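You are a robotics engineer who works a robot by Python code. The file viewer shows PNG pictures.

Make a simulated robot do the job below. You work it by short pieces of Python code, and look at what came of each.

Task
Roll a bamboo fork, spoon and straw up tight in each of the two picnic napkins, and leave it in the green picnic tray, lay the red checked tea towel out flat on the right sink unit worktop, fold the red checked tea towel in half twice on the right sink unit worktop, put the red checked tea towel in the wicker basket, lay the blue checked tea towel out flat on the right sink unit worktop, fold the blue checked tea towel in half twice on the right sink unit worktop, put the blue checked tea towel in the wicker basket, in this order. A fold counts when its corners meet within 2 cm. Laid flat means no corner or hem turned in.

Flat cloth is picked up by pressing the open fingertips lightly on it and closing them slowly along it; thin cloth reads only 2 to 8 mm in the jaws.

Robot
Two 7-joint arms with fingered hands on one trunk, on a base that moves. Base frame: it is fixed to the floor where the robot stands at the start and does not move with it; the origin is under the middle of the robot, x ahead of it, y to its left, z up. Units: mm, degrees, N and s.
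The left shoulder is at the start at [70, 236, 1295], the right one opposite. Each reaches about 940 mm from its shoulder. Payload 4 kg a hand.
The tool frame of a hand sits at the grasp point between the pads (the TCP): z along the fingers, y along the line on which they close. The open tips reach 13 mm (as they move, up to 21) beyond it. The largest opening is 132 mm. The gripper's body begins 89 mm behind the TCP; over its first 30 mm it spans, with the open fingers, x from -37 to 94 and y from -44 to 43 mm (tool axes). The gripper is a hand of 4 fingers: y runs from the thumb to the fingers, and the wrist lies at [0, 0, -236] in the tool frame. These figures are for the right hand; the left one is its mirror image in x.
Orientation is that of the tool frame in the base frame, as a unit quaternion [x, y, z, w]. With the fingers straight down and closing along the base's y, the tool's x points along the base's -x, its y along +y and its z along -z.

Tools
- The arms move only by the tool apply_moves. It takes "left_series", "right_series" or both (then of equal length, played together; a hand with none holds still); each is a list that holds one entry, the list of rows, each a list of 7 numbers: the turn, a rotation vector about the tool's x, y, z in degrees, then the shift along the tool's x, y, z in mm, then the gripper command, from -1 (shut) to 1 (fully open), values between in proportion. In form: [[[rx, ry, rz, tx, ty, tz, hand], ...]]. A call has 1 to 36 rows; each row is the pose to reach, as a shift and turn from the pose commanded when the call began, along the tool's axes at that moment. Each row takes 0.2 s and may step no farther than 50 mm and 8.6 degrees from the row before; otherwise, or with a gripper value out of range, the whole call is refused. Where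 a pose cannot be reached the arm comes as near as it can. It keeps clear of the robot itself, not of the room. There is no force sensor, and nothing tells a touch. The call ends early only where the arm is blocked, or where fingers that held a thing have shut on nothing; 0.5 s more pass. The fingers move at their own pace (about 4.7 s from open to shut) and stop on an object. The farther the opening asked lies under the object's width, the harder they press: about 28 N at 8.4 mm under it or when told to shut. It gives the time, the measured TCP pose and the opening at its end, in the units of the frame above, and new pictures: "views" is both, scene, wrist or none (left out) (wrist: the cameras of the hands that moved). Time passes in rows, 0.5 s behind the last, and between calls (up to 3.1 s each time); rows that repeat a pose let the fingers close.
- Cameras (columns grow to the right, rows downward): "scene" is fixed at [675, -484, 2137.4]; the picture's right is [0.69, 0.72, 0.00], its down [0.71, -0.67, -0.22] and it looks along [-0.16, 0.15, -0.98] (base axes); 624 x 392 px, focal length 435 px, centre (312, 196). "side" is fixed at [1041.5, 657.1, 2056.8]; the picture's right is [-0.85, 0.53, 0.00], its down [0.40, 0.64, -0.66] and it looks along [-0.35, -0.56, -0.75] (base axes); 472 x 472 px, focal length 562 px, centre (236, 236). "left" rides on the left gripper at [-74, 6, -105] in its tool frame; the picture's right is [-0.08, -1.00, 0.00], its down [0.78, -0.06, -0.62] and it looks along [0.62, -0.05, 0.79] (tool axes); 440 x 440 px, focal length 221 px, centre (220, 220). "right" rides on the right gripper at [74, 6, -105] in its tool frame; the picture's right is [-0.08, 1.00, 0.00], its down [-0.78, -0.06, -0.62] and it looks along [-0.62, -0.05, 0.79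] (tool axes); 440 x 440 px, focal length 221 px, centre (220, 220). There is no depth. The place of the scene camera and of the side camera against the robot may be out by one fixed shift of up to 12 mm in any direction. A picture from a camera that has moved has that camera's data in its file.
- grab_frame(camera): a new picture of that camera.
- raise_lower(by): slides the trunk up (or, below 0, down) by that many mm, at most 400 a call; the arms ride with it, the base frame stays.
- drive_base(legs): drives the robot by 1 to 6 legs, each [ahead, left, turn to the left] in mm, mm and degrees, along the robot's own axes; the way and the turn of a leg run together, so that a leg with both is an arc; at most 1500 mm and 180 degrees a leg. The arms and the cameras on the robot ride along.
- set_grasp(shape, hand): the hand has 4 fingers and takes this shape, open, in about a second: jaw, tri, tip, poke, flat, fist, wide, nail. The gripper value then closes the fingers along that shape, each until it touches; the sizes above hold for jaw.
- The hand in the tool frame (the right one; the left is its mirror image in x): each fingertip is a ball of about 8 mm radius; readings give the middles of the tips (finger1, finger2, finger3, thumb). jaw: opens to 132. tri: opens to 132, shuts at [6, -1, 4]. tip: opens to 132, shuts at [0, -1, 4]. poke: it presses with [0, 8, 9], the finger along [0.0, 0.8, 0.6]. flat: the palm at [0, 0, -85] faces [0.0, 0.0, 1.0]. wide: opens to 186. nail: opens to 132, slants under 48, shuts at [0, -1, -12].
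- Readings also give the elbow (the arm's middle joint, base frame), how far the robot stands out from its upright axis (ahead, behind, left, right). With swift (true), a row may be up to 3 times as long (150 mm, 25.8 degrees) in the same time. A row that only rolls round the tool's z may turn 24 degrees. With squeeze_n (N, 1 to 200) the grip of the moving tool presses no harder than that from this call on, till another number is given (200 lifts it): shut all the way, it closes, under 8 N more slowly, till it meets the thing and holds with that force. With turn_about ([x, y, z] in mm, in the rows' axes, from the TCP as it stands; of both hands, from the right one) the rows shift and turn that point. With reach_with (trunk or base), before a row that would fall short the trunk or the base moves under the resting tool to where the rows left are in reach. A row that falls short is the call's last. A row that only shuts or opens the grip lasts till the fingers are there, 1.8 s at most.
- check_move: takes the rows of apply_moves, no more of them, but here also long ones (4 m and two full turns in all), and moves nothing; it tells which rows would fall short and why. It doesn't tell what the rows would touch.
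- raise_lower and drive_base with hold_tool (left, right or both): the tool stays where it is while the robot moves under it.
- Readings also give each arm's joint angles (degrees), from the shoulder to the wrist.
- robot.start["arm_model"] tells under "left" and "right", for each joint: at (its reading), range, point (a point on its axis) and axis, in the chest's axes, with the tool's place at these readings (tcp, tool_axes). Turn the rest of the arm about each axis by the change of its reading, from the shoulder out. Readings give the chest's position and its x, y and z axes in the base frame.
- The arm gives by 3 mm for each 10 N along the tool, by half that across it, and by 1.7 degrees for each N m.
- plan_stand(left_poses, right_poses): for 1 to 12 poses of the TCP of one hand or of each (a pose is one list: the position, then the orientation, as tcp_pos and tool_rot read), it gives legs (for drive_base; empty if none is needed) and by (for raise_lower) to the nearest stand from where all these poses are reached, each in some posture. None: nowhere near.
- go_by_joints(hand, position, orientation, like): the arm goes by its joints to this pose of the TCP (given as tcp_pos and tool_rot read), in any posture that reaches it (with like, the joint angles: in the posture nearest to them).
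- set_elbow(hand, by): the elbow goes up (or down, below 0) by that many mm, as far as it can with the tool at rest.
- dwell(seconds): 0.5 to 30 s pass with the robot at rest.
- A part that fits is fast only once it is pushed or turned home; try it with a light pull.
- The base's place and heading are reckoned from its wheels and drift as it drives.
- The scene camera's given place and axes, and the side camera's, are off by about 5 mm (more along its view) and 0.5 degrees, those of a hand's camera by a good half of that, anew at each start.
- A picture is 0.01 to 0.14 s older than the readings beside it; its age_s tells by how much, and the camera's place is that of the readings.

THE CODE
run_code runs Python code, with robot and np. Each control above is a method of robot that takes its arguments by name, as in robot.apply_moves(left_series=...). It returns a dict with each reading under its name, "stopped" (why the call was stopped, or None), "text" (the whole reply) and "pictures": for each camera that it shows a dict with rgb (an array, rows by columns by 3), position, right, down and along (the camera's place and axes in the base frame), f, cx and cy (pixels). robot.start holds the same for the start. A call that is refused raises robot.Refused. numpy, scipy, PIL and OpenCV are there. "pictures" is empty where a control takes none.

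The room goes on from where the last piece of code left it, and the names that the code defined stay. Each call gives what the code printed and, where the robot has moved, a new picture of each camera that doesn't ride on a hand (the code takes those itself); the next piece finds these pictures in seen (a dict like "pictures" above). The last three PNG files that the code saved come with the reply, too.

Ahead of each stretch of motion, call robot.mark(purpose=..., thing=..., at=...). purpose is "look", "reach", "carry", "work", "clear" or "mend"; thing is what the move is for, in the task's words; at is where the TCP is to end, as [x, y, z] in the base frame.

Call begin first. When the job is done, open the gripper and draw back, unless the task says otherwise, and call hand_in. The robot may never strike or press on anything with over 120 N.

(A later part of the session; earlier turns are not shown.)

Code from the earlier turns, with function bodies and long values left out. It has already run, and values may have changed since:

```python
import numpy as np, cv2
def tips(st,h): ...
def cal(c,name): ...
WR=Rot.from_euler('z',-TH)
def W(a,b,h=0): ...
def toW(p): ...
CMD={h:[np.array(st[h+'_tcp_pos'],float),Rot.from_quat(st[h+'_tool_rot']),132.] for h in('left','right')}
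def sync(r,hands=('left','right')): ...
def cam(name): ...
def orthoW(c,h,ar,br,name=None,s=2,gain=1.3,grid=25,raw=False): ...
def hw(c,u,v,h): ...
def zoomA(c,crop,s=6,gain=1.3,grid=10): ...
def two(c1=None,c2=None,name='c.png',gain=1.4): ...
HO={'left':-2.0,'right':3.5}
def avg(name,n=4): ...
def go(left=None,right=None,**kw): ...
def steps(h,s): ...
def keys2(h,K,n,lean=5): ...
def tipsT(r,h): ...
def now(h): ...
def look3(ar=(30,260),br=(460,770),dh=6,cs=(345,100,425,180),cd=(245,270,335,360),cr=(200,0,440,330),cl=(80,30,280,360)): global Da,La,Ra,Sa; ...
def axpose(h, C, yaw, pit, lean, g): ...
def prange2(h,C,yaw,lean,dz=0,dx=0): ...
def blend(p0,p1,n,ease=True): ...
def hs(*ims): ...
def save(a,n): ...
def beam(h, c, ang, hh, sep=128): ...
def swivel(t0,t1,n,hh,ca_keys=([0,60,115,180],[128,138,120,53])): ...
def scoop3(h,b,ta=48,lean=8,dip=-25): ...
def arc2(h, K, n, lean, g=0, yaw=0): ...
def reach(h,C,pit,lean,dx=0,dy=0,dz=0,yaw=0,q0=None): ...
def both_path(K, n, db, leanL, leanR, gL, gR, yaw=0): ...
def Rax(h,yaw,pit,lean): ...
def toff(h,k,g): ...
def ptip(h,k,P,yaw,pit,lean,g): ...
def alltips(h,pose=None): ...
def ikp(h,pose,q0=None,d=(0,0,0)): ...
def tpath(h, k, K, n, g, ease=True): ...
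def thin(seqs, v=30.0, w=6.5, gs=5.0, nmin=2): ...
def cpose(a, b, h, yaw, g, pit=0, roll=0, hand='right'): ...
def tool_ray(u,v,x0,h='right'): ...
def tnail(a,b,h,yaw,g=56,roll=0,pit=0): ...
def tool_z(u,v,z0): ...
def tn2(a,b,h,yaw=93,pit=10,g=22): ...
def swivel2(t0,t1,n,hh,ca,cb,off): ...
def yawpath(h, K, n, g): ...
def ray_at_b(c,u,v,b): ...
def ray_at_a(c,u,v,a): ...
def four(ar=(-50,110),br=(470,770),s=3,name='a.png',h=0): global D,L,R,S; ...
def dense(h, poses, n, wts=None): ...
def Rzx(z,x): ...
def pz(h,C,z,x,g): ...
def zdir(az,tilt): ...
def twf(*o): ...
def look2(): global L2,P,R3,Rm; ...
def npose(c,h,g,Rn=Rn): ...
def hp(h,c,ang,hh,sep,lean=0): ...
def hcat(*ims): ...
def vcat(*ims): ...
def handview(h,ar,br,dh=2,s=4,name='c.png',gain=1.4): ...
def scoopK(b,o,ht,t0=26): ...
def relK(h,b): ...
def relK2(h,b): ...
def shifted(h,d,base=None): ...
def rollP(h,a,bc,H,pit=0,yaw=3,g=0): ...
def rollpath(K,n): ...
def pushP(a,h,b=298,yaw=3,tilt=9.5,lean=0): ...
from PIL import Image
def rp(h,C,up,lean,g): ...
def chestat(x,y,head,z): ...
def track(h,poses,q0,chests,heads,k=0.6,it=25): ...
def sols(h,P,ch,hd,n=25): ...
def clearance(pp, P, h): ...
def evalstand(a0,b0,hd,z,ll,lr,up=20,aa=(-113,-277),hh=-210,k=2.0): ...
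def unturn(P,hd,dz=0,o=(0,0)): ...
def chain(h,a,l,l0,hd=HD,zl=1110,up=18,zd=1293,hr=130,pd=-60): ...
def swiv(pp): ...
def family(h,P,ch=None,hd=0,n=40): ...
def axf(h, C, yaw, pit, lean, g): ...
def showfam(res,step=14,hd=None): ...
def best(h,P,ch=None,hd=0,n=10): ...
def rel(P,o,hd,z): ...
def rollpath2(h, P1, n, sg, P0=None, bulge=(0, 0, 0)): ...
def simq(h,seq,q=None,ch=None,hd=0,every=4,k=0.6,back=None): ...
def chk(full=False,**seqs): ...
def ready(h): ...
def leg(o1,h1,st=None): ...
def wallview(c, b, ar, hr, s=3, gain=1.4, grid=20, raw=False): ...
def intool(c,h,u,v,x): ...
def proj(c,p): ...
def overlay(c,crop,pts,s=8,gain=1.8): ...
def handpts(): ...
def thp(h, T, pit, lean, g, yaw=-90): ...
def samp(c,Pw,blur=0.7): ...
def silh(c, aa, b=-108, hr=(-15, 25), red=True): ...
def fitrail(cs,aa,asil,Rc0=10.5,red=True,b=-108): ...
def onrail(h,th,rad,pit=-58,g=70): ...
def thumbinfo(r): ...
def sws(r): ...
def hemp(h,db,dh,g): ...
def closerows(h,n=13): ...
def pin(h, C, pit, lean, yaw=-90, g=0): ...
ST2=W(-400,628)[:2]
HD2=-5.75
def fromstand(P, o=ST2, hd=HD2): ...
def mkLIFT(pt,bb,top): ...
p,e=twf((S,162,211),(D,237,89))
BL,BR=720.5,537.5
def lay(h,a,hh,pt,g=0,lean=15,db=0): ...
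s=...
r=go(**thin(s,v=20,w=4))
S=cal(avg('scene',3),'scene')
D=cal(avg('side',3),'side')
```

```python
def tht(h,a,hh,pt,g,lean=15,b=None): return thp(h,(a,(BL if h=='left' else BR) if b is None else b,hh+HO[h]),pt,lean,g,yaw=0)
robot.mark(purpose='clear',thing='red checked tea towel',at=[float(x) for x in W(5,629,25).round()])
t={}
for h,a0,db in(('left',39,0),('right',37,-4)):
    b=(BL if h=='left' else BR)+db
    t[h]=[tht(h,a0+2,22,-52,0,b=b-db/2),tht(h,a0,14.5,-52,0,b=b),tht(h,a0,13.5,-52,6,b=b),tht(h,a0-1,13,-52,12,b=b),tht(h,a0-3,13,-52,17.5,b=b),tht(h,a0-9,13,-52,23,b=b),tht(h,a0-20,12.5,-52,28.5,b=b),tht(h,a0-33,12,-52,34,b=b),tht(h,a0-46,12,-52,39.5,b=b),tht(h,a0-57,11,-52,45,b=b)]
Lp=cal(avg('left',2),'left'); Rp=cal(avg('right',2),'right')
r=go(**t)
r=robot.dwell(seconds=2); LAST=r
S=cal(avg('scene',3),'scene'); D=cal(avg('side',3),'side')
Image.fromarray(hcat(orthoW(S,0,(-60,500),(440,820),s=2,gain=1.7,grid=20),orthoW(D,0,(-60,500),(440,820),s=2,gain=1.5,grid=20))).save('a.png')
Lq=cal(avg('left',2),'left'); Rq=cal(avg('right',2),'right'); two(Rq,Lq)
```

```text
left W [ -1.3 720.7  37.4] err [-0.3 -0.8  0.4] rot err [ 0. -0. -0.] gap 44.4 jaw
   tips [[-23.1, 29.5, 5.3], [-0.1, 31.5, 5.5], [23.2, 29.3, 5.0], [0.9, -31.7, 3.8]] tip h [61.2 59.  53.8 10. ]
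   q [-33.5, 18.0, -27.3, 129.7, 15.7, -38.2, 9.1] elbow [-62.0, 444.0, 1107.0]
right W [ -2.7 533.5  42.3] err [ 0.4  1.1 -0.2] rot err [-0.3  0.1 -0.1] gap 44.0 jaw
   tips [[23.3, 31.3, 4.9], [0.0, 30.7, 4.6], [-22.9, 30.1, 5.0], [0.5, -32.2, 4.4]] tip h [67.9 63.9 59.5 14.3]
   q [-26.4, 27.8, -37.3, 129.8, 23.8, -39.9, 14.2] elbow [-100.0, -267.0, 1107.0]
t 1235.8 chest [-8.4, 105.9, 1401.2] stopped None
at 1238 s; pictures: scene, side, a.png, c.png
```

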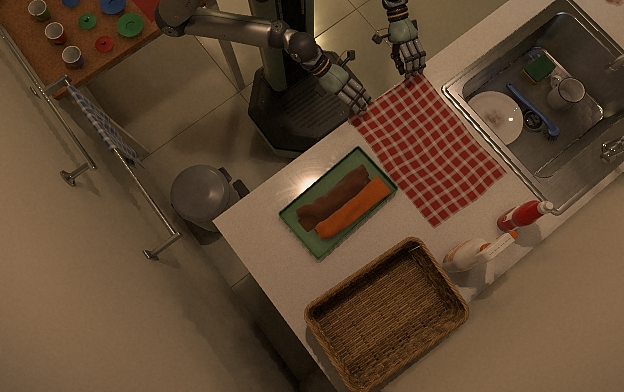

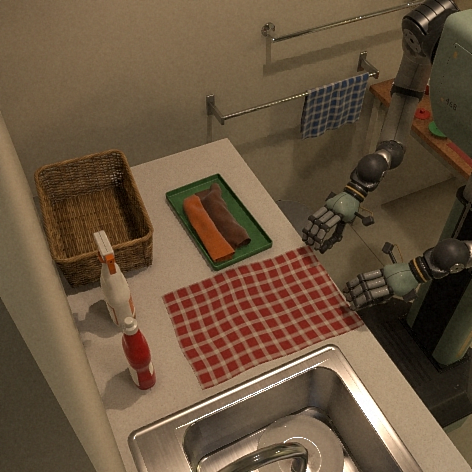

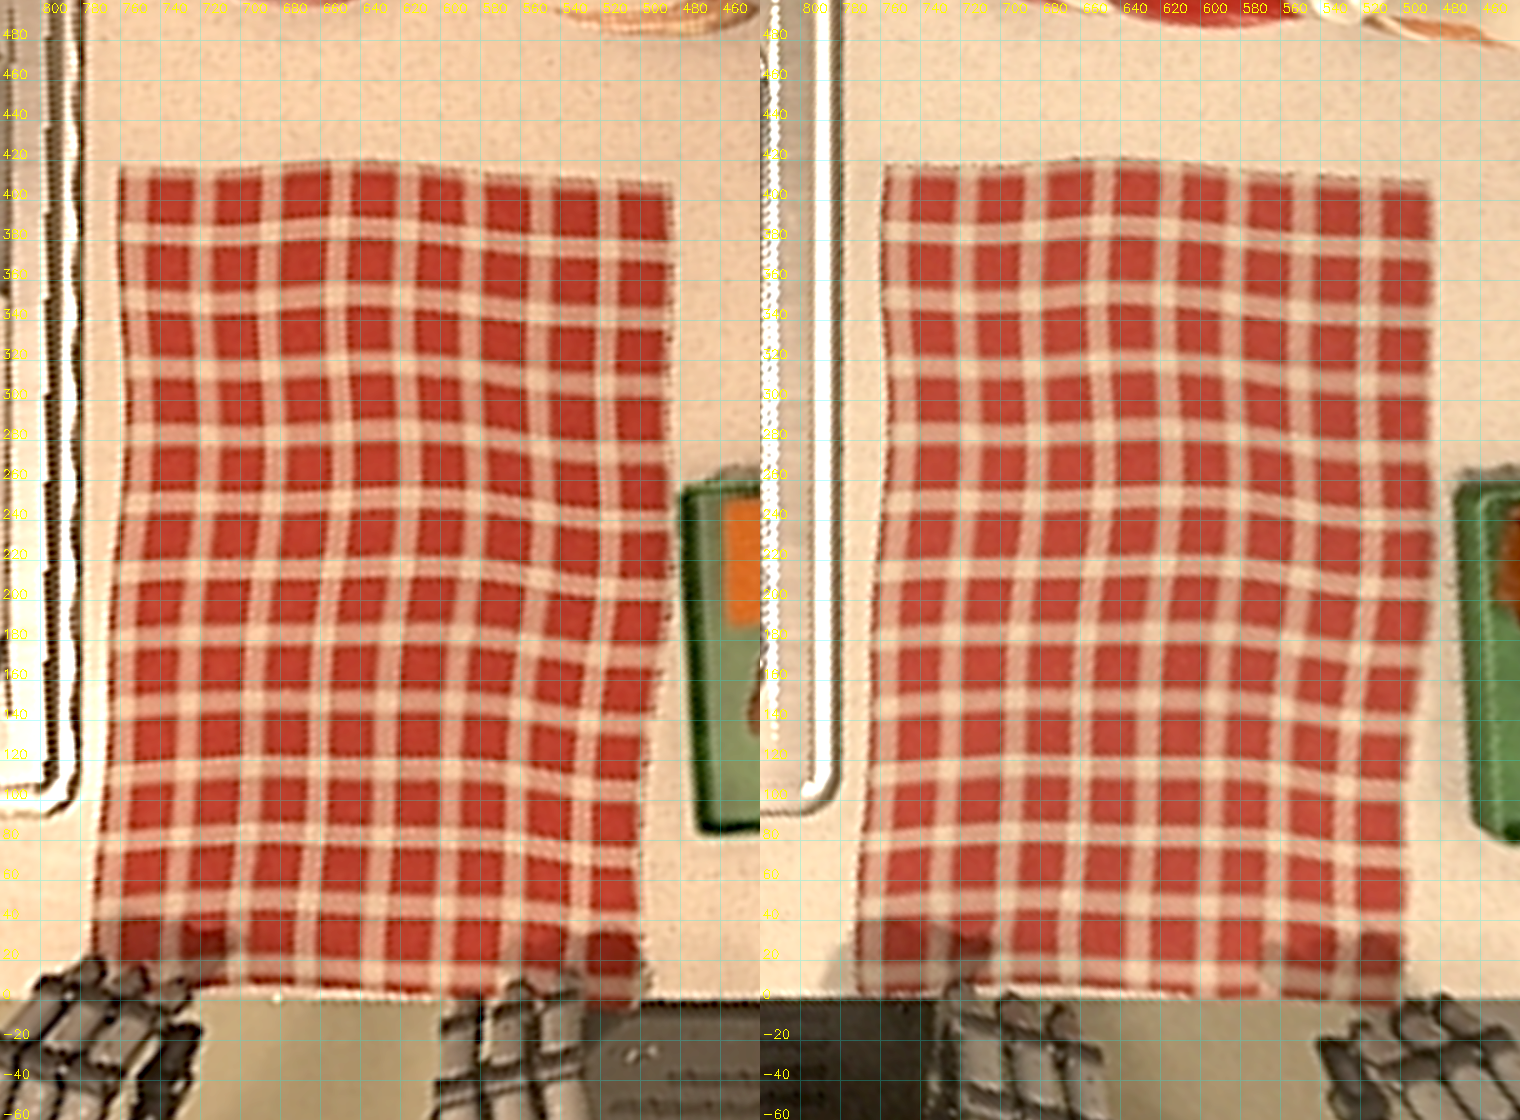

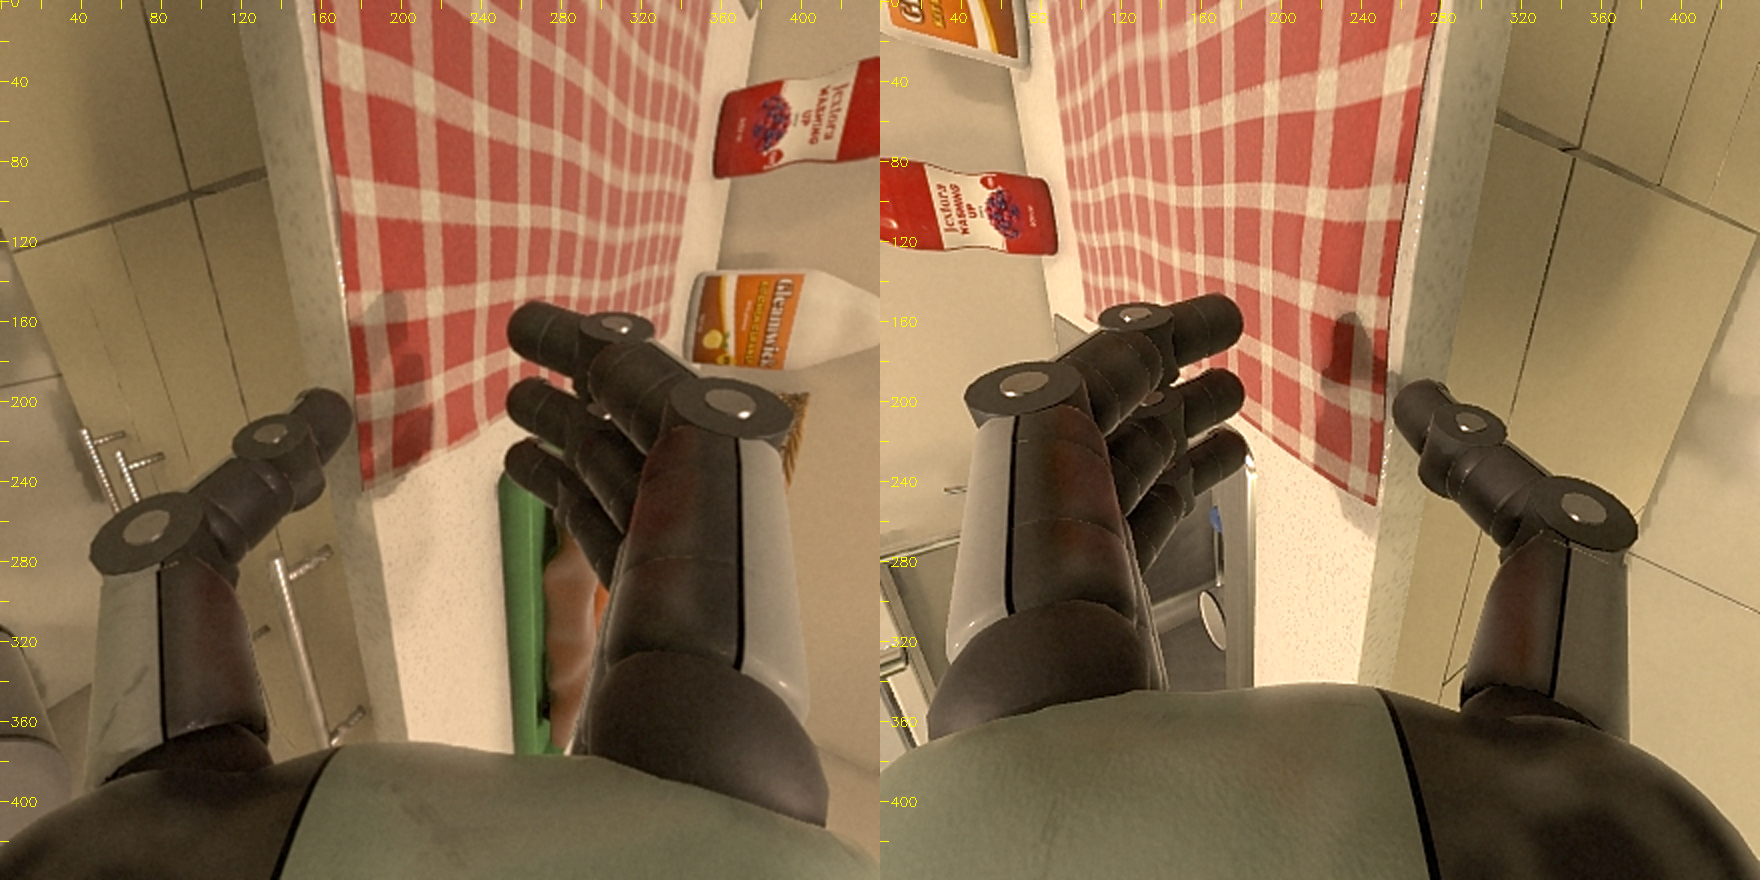

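```python
def planefit(c1,c2,ar,br,hs_=np.arange(-12,14,0.5)):
    A,B=np.meshgrid(np.arange(*ar,1.),np.arange(*br,1.),indexing='ij'); out=[]
    for hh in hs_:
        Pw=np.stack([A,B,np.full_like(A,hh)],-1); v=[samp(c,Pw)[...,1] for c in(c1,c2)]; m=(v[0]>0)&(v[1]>0); v=[x[m]-x[m].mean() for x in v]
        out.append((v[0]*v[1]).sum()/np.sqrt((v[0]**2).sum()*(v[1]**2).sum()))
    k=int(np.argmax(out)); return hs_[k],round(float(out[k]),3)
print('left',planefit(Lp,Lq,(150,260),(640,700)),planefit(Lp,Lq,(260,400),(640,720)))
print('right',planefit(Rp,Rq,(150,260),(560,620)),planefit(Rp,Rq,(260,400),(540,620)))
print([toW(c['position']).round() for c in(Lp,Lq,Rp,Rq)])
Image.fromarray(vcat(hcat(orthoW(Lp,HO['left'],(-30,90),(620,800),s=5,grid=10),orthoW(Rp,HO['right'],(-30,90),(460,640),s=5,grid=10)),hcat(orthoW(Lq,HO['left'],(-30,90),(620,800),s=5,grid=10),orthoW(Rq,HO['right'],(-30,90),(460,640),s=5,grid=10)))).save('a.png')
```

```text
left (np.float64(5.0), 0.989) (np.float64(5.0), 0.976)
right (np.float64(11.0), 0.98) (np.float64(13.5), 0.986)
[array([-53., 678., 118.]), array([-98., 678., 119.]), array([-47., 582., 124.]), array([-93., 578., 124.])]
at 1238 s; pictures: a.png
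```

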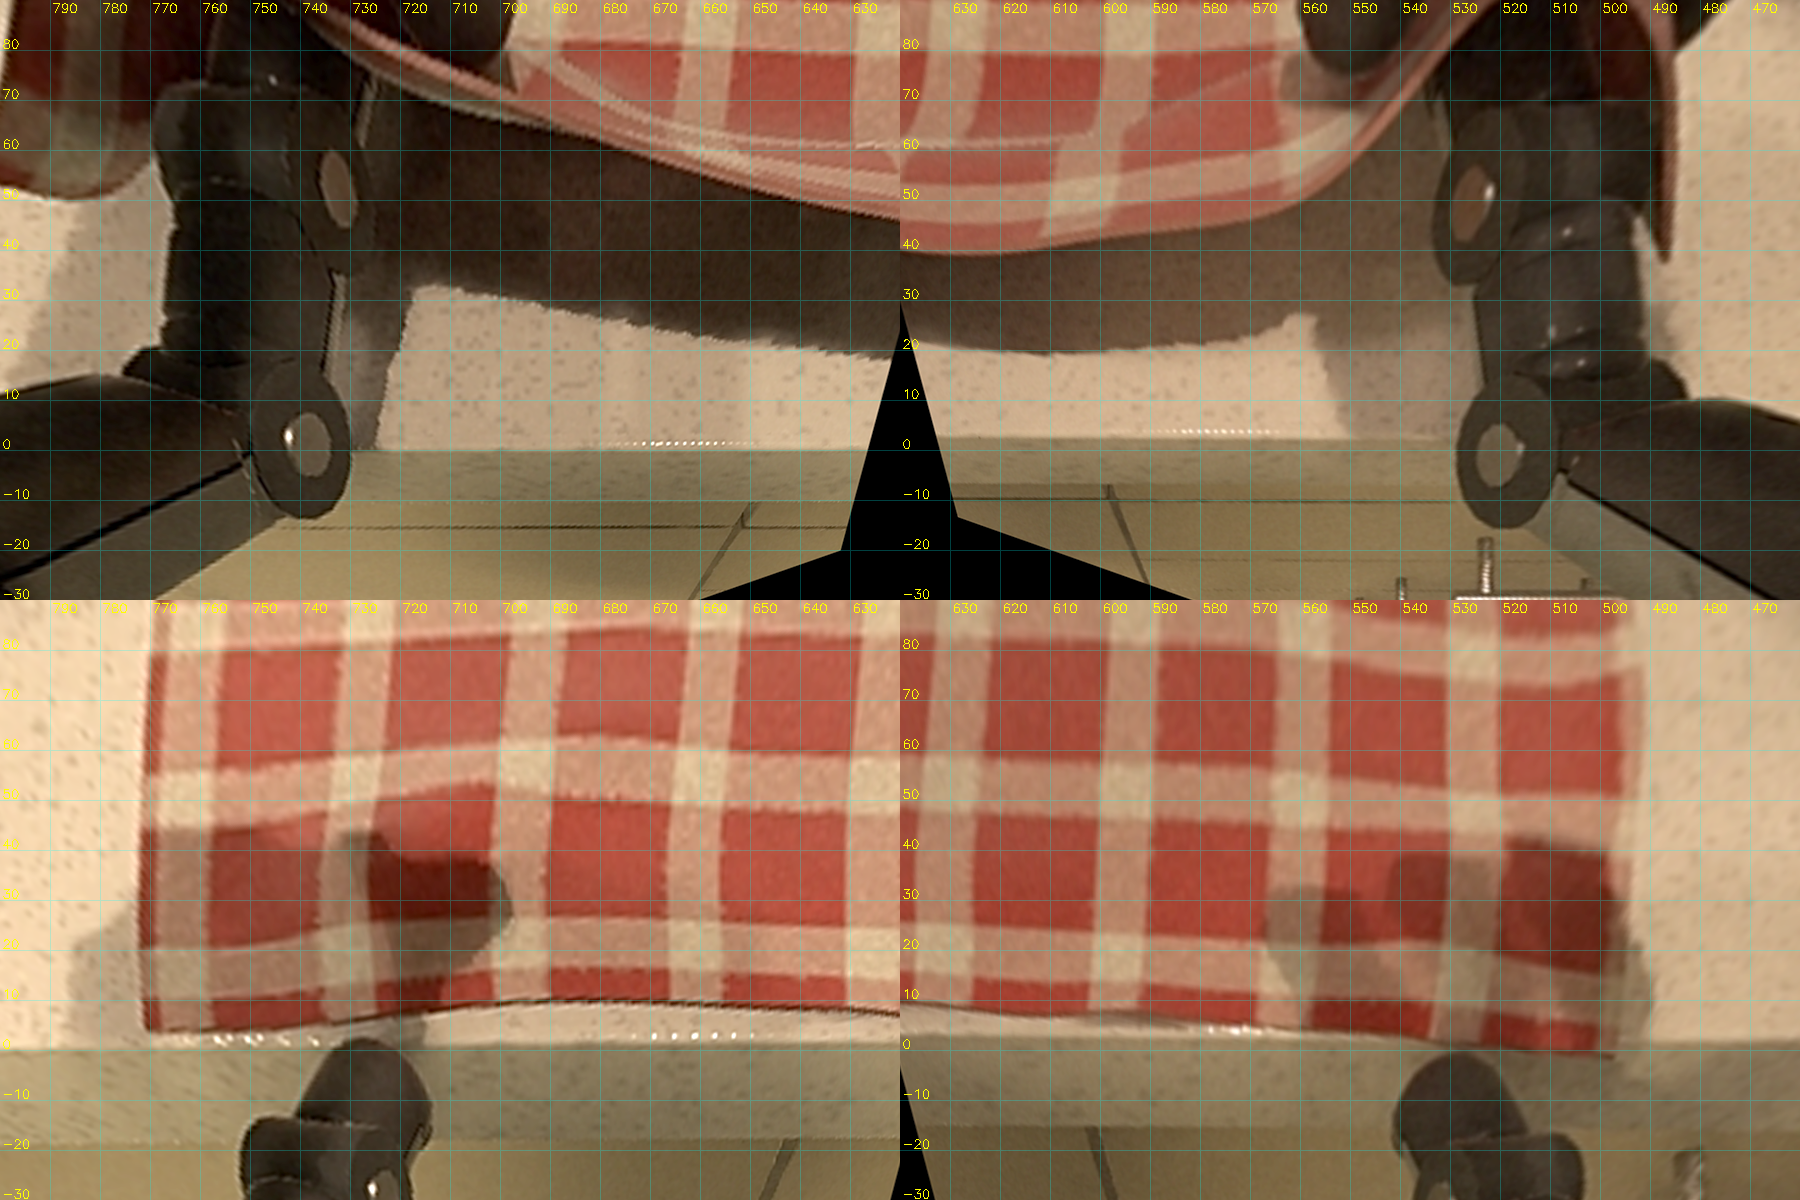

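```python
def fpose(h,F,pit,lean,g,yaw=0):
    # thumb-under pose by the middle finger's tip (a,b,h as this hand reckons them)
    Rr=axf(h,(0,0,0),yaw,pit,lean,g)[1]; return (W(*F)-Rr.apply([0,g/2+8,5]),Rr,float(g))
def tipinfo(r):
    for h in('left','right'):
        print(h,toW(tips(r,h)).round(1).tolist(),'gap',r[h+'_finger_gap'],'\n    tool',r[h+'_fingertips'],'err',WR.inv().apply(np.array(r[h+'_tcp_pos'])-CMD[h][0]).round(1))
robot.mark(purpose='reach',thing='red checked tea towel',at=[float(x) for x in W(5,634,0).round()])
FB={'left':733.,'right':535.}; HA={'left':3.,'right':0.5}; FH={'left':12.5,'right':14.}
s={h:dense(h,[fpose(h,(HA[h]+24,FB[h],34),-47,10,48),fpose(h,(HA[h]+27,FB[h],FH[h]),-45,9,48)],60,wts=[1,1]) for h in FB}
t={h:[s[h][i] for i in(9,19,29,41,51,57,59)] for h in s}
r=go(**t,quiet=True); tipinfo(r); sws(r)
two()
```

```text
left [[27.2, 710.4, 16.4], [29.5, 732.8, 13.7], [32.1, 755.1, 11.4], [-17.2, 732.1, -31.6]] gap 46.9 
    tool [[-22.7, 32.6, 4.9], [-0.1, 32.3, 4.9], [22.5, 32.6, 4.8], [-0.7, -32.7, 3.7]] err [-0.6 -0.3  0.7]
right [[25.4, 558.0, 17.1], [27.2, 536.5, 14.3], [30.1, 513.6, 11.3], [-19.0, 536.7, -32.0]] gap 46.6 
    tool [[22.1, 32.6, 4.7], [0.3, 32.0, 4.5], [-22.9, 32.0, 5.0], [0.2, -33.4, 4.3]] err [ 0.2  1.4 -0.2]
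left sw -11 [-31.  13. -28. 124.  22. -44.   3.] elbow [-480.  929.  183.] tcp [  3.3 733.5  -5.9]
right sw -1 [-24.  20. -39. 123.  31. -46.   6.] elbow [-451.  297.  176.] tcp [  1.5 535.6  -5.3]
at 1240 s; pictures: scene, side, c.png
```

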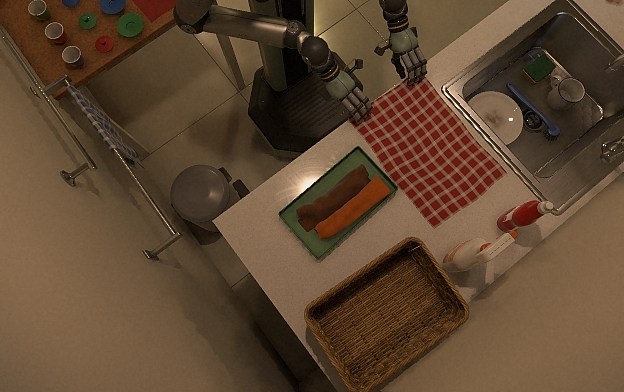

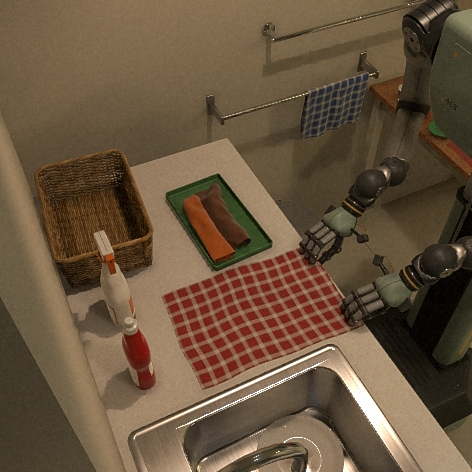

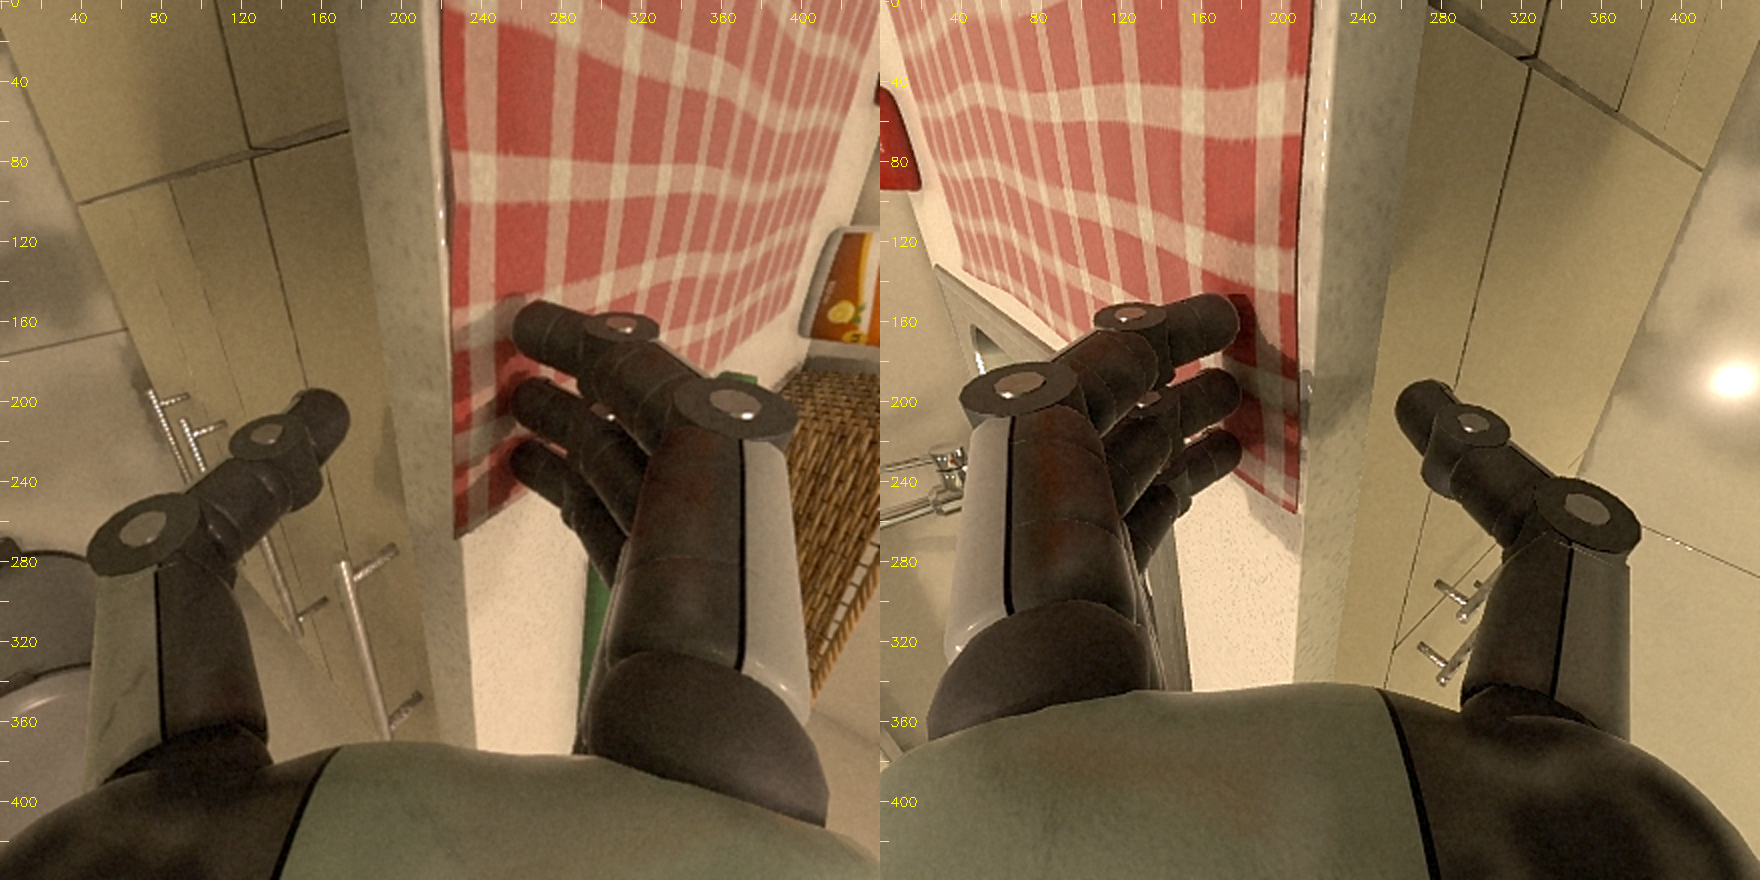

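```python
EA={'left':-1.,'right':1.5}; FH={'left':11.0,'right':11.8}
def scoopF(h,a0,b,fh,ea,g0=48,lean=9,pit=-45):
    rows=[fpose(h,(a0,b,fh),pit,lean,g0-3)]
    for f,g in((0.12,40),(0.3,34.5),(0.48,29),(0.65,23.5),(0.8,18),(0.92,12.5),(1,7)): rows.append(fpose(h,(a0+(ea+5-a0)*f,b,fh),pit,lean,g))
    rows+=[fpose(h,(ea+4,b,fh+1),pit,lean,1.5),fpose(h,(ea+3,b,fh+3),pit,lean,0),fpose(h,(ea+3,b,fh+4),pit,lean,0),fpose(h,(ea+3,b,fh+4),pit,lean,0)]
    return rows
r=go(**{h:scoopF(h,HA[h]+27,FB[h],FH[h],EA[h]) for h in FB},quiet=True,squeeze_n=10); tipinfo(r)
S=cal(avg('scene',3),'scene'); D=cal(avg('side',3),'side')
Image.fromarray(hcat(orthoW(S,0,(-60,460),(440,820),s=2,gain=1.7,grid=20),orthoW(D,0,(-60,460),(440,820),s=2,gain=1.5,grid=20))).save('a.png')
Lq=cal(avg('left',2),'left'); Rq=cal(avg('right',2),'right'); two(Rq,Lq)
```

```text
left [[-5.0, 709.2, 14.1], [0.9, 731.8, 13.4], [2.3, 754.6, 8.7], [-10.5, 732.2, 4.7]] gap 0.0 
    tool [[-23.6, 1.5, 6.1], [-0.5, 5.2, 7.1], [22.7, 2.9, 7.7], [-0.4, -9.0, 5.1]] err [-0.6 -0.4  1.8]
right [[-3.1, 559.0, 14.9], [5.6, 537.3, 14.4], [5.5, 514.2, 11.3], [-7.9, 536.9, 4.1]] gap 0.0 
    tool [[22.9, 1.5, 4.6], [0.4, 7.4, 7.6], [-22.7, 5.2, 6.1], [0.3, -9.4, 5.2]] err [-0.2  1.5  0.8]
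at 1243 s; pictures: scene, side, a.png, c.png
```

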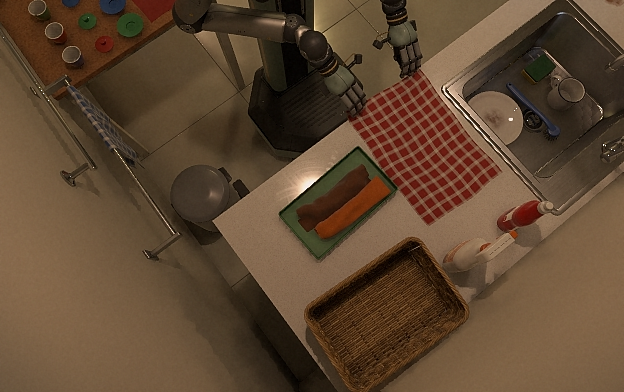

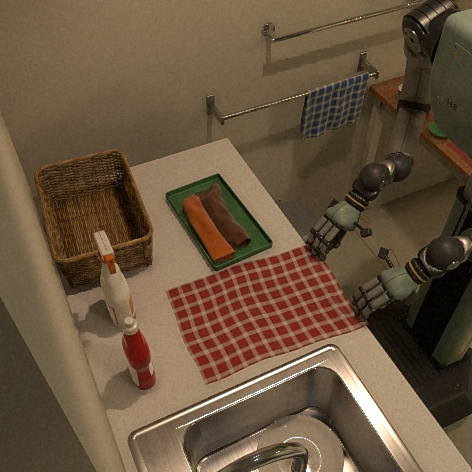

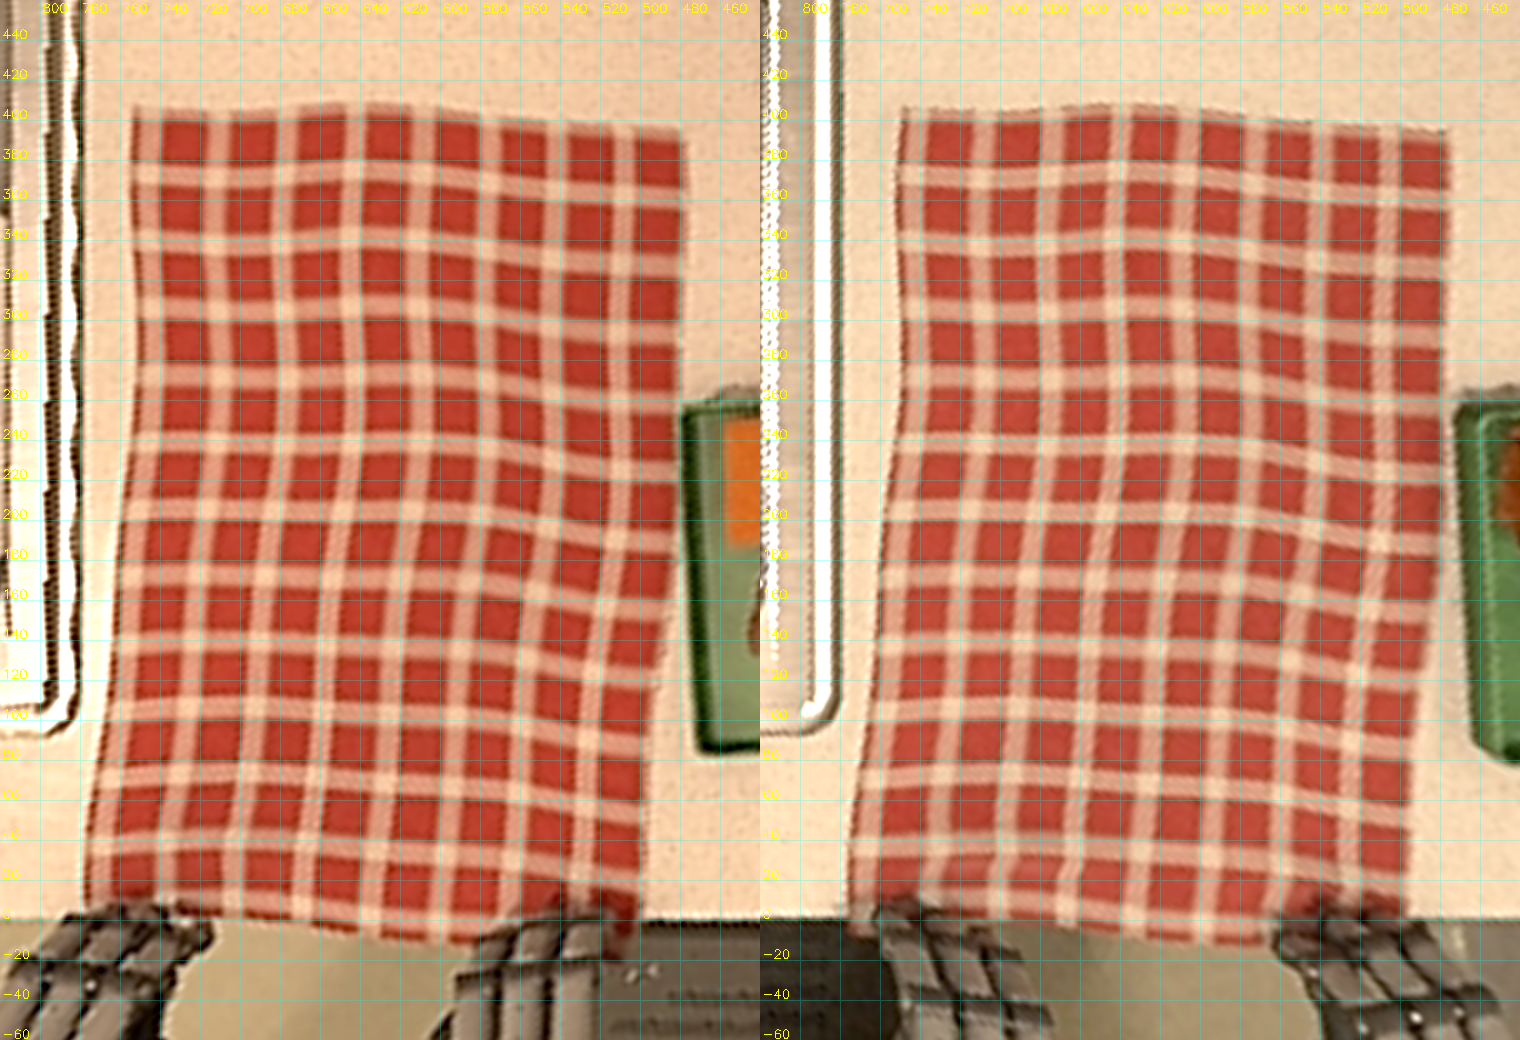

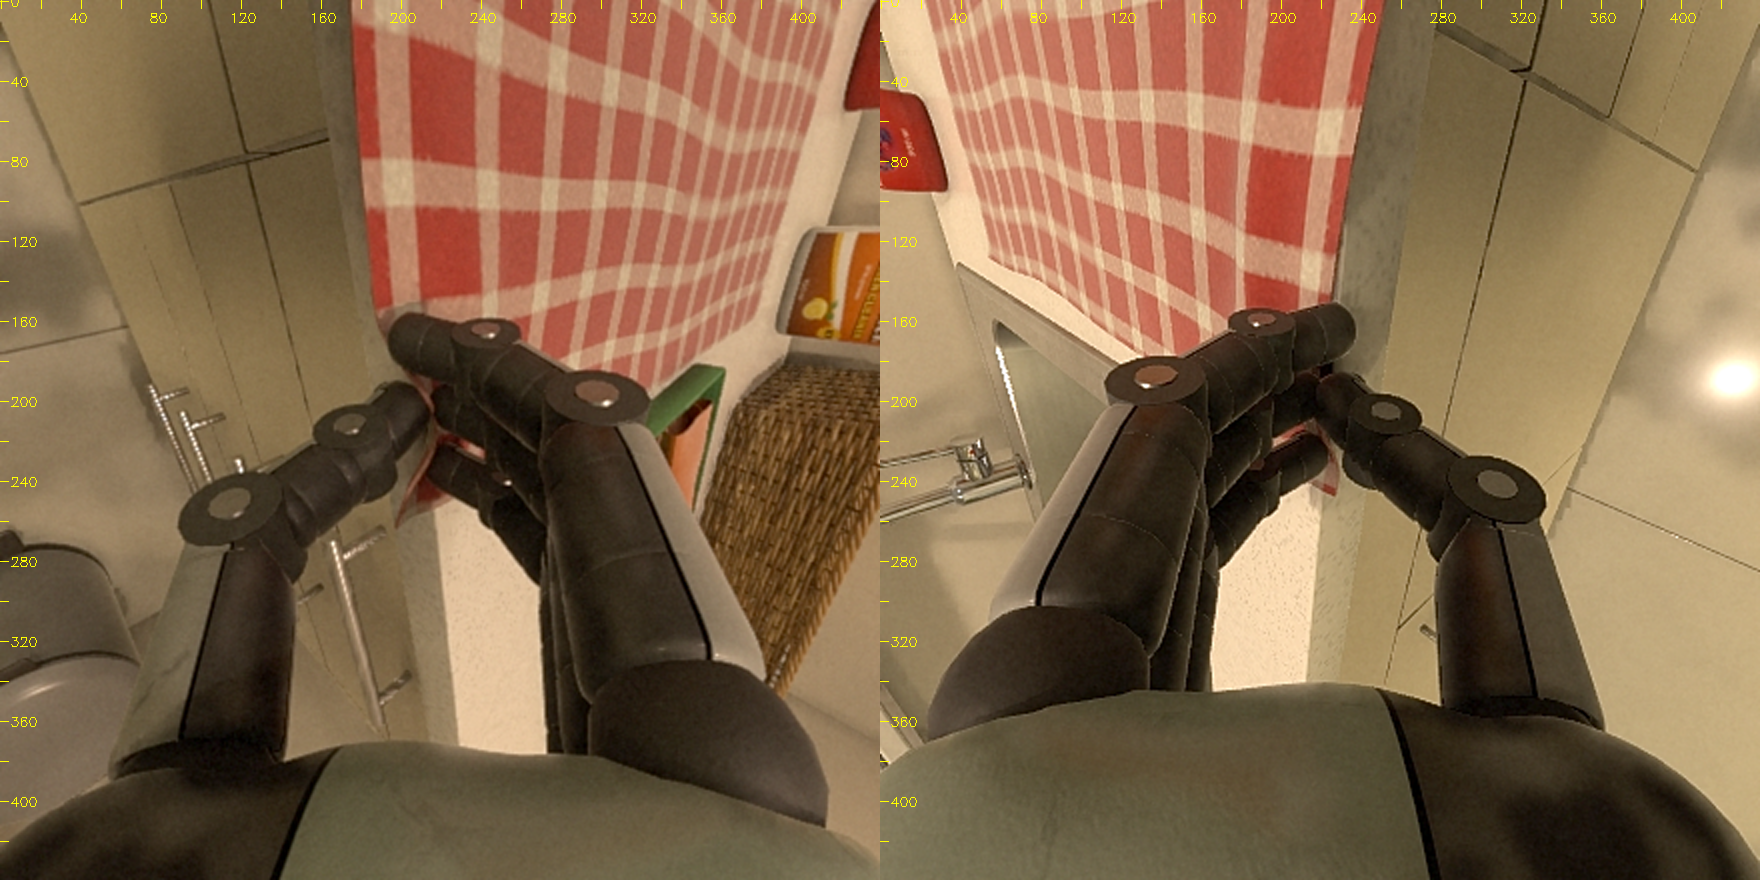

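```python
robot.mark(purpose='mend',thing='red checked tea towel',at=[float(x) for x in W(0,634,5).round()])
FH={'left':8.8,'right':10.2}; A0={'left':26.,'right':14.}; GG={'left':39,'right':28}
t={}
for h in FB:
    e=EA[h]+3; b=FB[h]; t[h]=[fpose(h,(e+(A0[h]-e)*f,b,hh),-45,9,min(g,GG[h])) for f,hh,g in((0,17,5.5),(0.05,19,11),(0.25,20,16.5),(0.5,20,22),(0.75,20,27.5),(0.95,18,33),(1,13,39),(1,FH[h],39))]
    t[h]+=[fpose(h,(A0[h]+(EA[h]+6-A0[h])*f,b,FH[h]),-45,9,GG[h]+(22-GG[h])*f) for f in(0.15,0.4,0.65,0.87,1)]
r=go(**t,quiet=True); tipinfo(r)
Lq=cal(avg('left',2),'left'); Rq=cal(avg('right',2),'right'); two(Rq,Lq)
Image.fromarray(hcat(orthoW(Lq,2.5,(-50,60),(620,800),s=5,grid=10),orthoW(Rq,5.5,(-50,60),(460,640),s=5,grid=10))).save('a.png')
```

```text
left [[2.0, 709.9, 12.6], [6.0, 732.5, 10.9], [10.7, 755.3, 9.9], [-24.8, 732.7, -17.2]] gap 24.9 
    tool [[-23.1, 19.2, 5.0], [-0.1, 20.9, 5.4], [23.0, 23.5, 5.9], [-0.2, -20.8, 3.2]] err [-0.5 -0.3  0.9]
right [[4.7, 558.7, 13.4], [8.8, 535.8, 12.2], [13.5, 513.5, 11.0], [-21.4, 536.8, -15.0]] gap 23.3 
    tool [[22.8, 18.6, 5.0], [-0.4, 20.7, 5.2], [-23.1, 23.2, 5.8], [0.8, -19.9, 2.9]] err [0.  1.2 0.8]
at 1246 s; pictures: scene, side, c.png, a.png
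```

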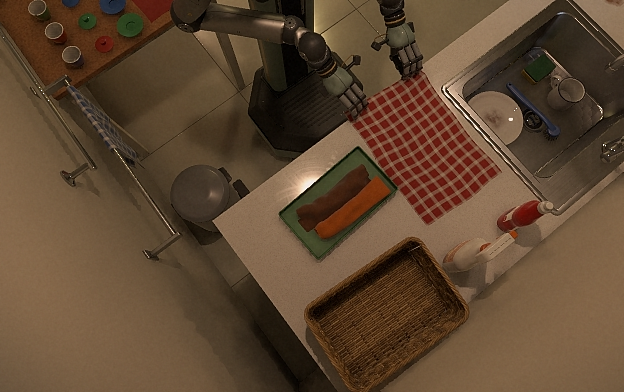

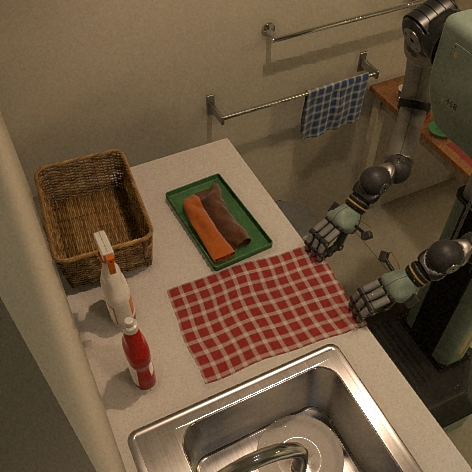

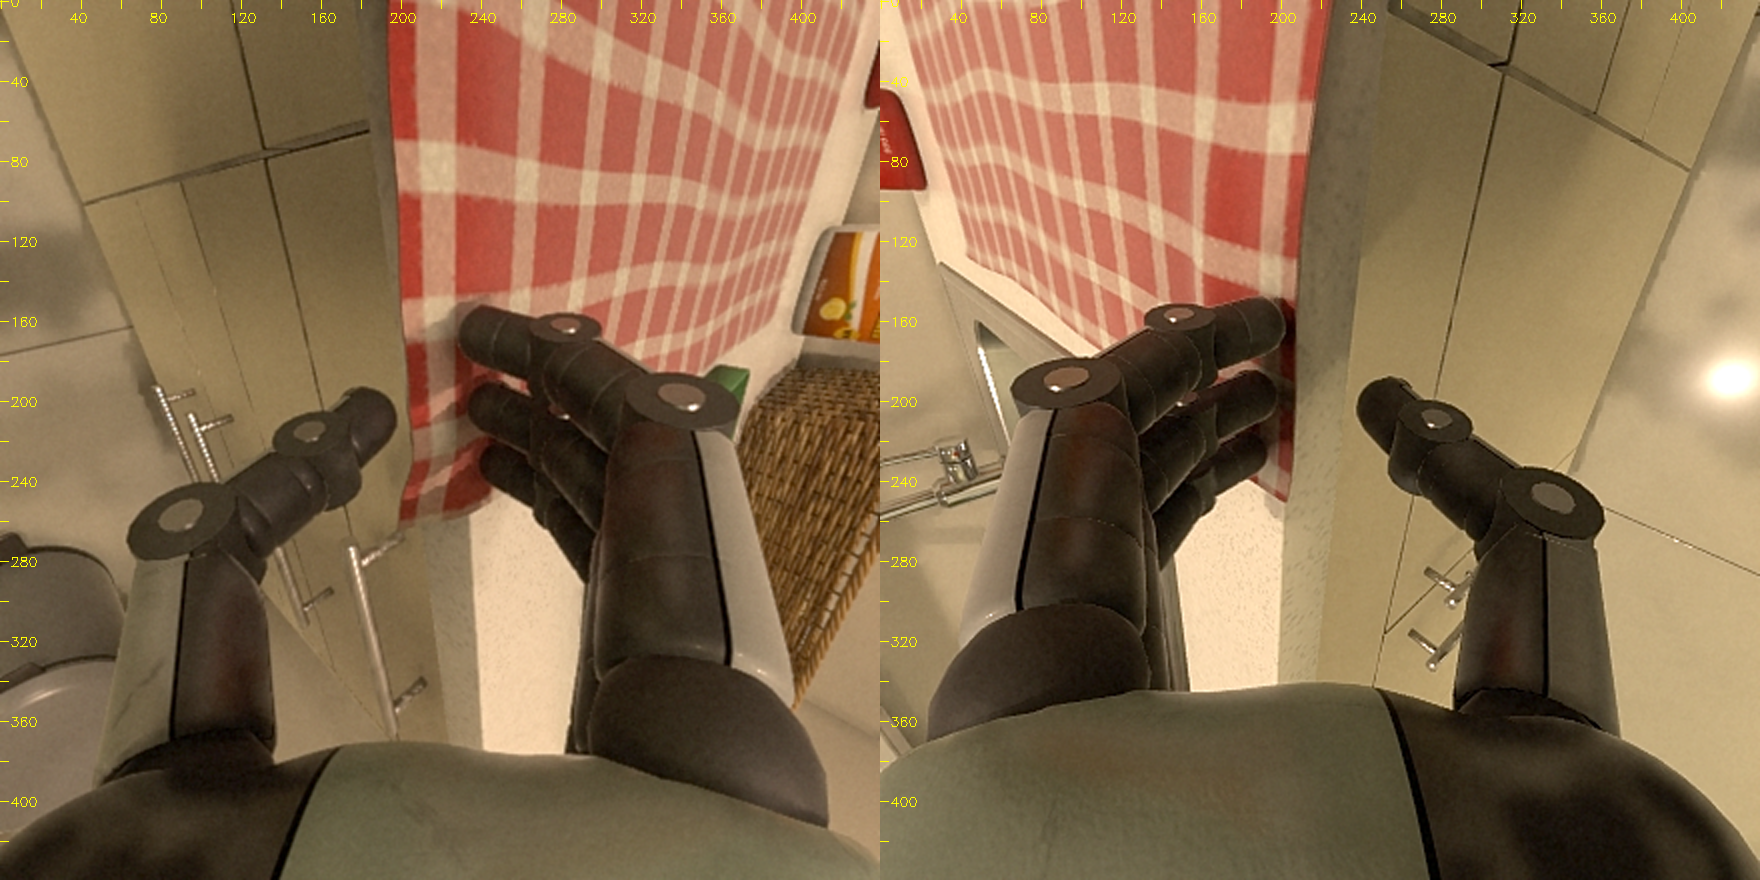

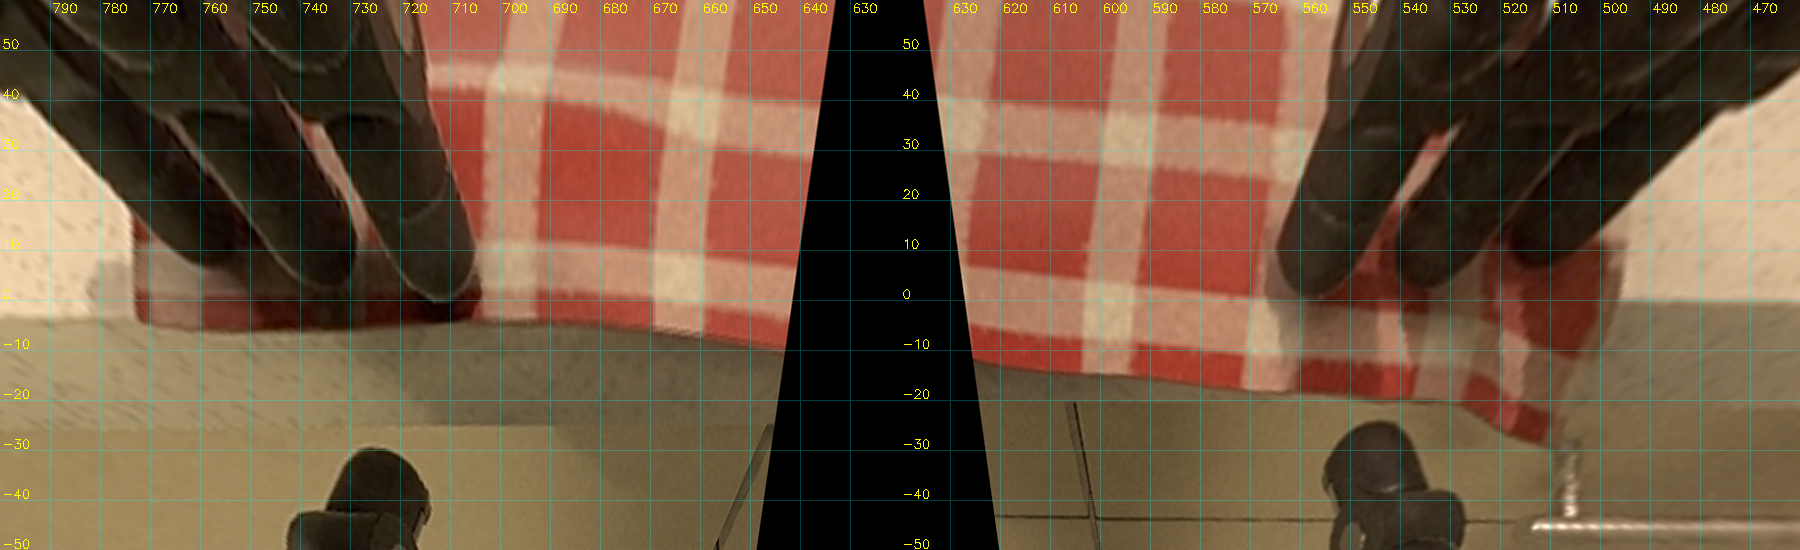

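```python
h='left'; b=733
seq=[fpose(h,(10,b,17),-45,6,26,-4),fpose(h,(19,b,19),-45,3,30,-8),fpose(h,(26,b,15),-45,0,30,-12),fpose(h,(26,b,10.5),-45,0,30,-12),fpose(h,(26,b,8.6),-45,0,30,-12)]
seq+=[fpose(h,(a,b,8.6),-45,0,30,-12) for a in(24,21.5,19,16.5,14)]
r=go(left=seq,quiet=True); tipinfo(r)
Lq=cal(avg('left',2),'left'); Rq=cal(avg('right',2),'right')
Image.fromarray(vcat(hcat(orthoW(Lq,2.5,(-50,60),(620,800),s=5,grid=10),orthoW(Rq,5.5,(-50,60),(460,640),s=5,grid=10)),zoomA(Lq,(100,100,320,280),4))).save('a.png')
```

```text
left [[8.2, 710.1, 11.1], [13.2, 732.4, 10.2], [18.6, 755.1, 9.7], [-20.8, 739.2, -21.1]] gap 29.9 
    tool [[-22.8, 23.8, 4.5], [0.0, 23.3, 5.4], [23.3, 23.3, 6.1], [-0.5, -23.3, 3.0]] err [-1.3 -0.5  1.6]
right [[5.2, 558.6, 15.4], [7.2, 537.1, 13.6], [11.7, 513.3, 10.9], [-20.8, 536.6, -13.1]] gap 22.0 
    tool [[22.8, 18.6, 5.0], [1.2, 18.8, 4.3], [-23.1, 20.1, 5.6], [0.8, -19.9, 2.9]] err [0.6 1.1 2.7]
at 1249 s; pictures: scene, side, a.png
```

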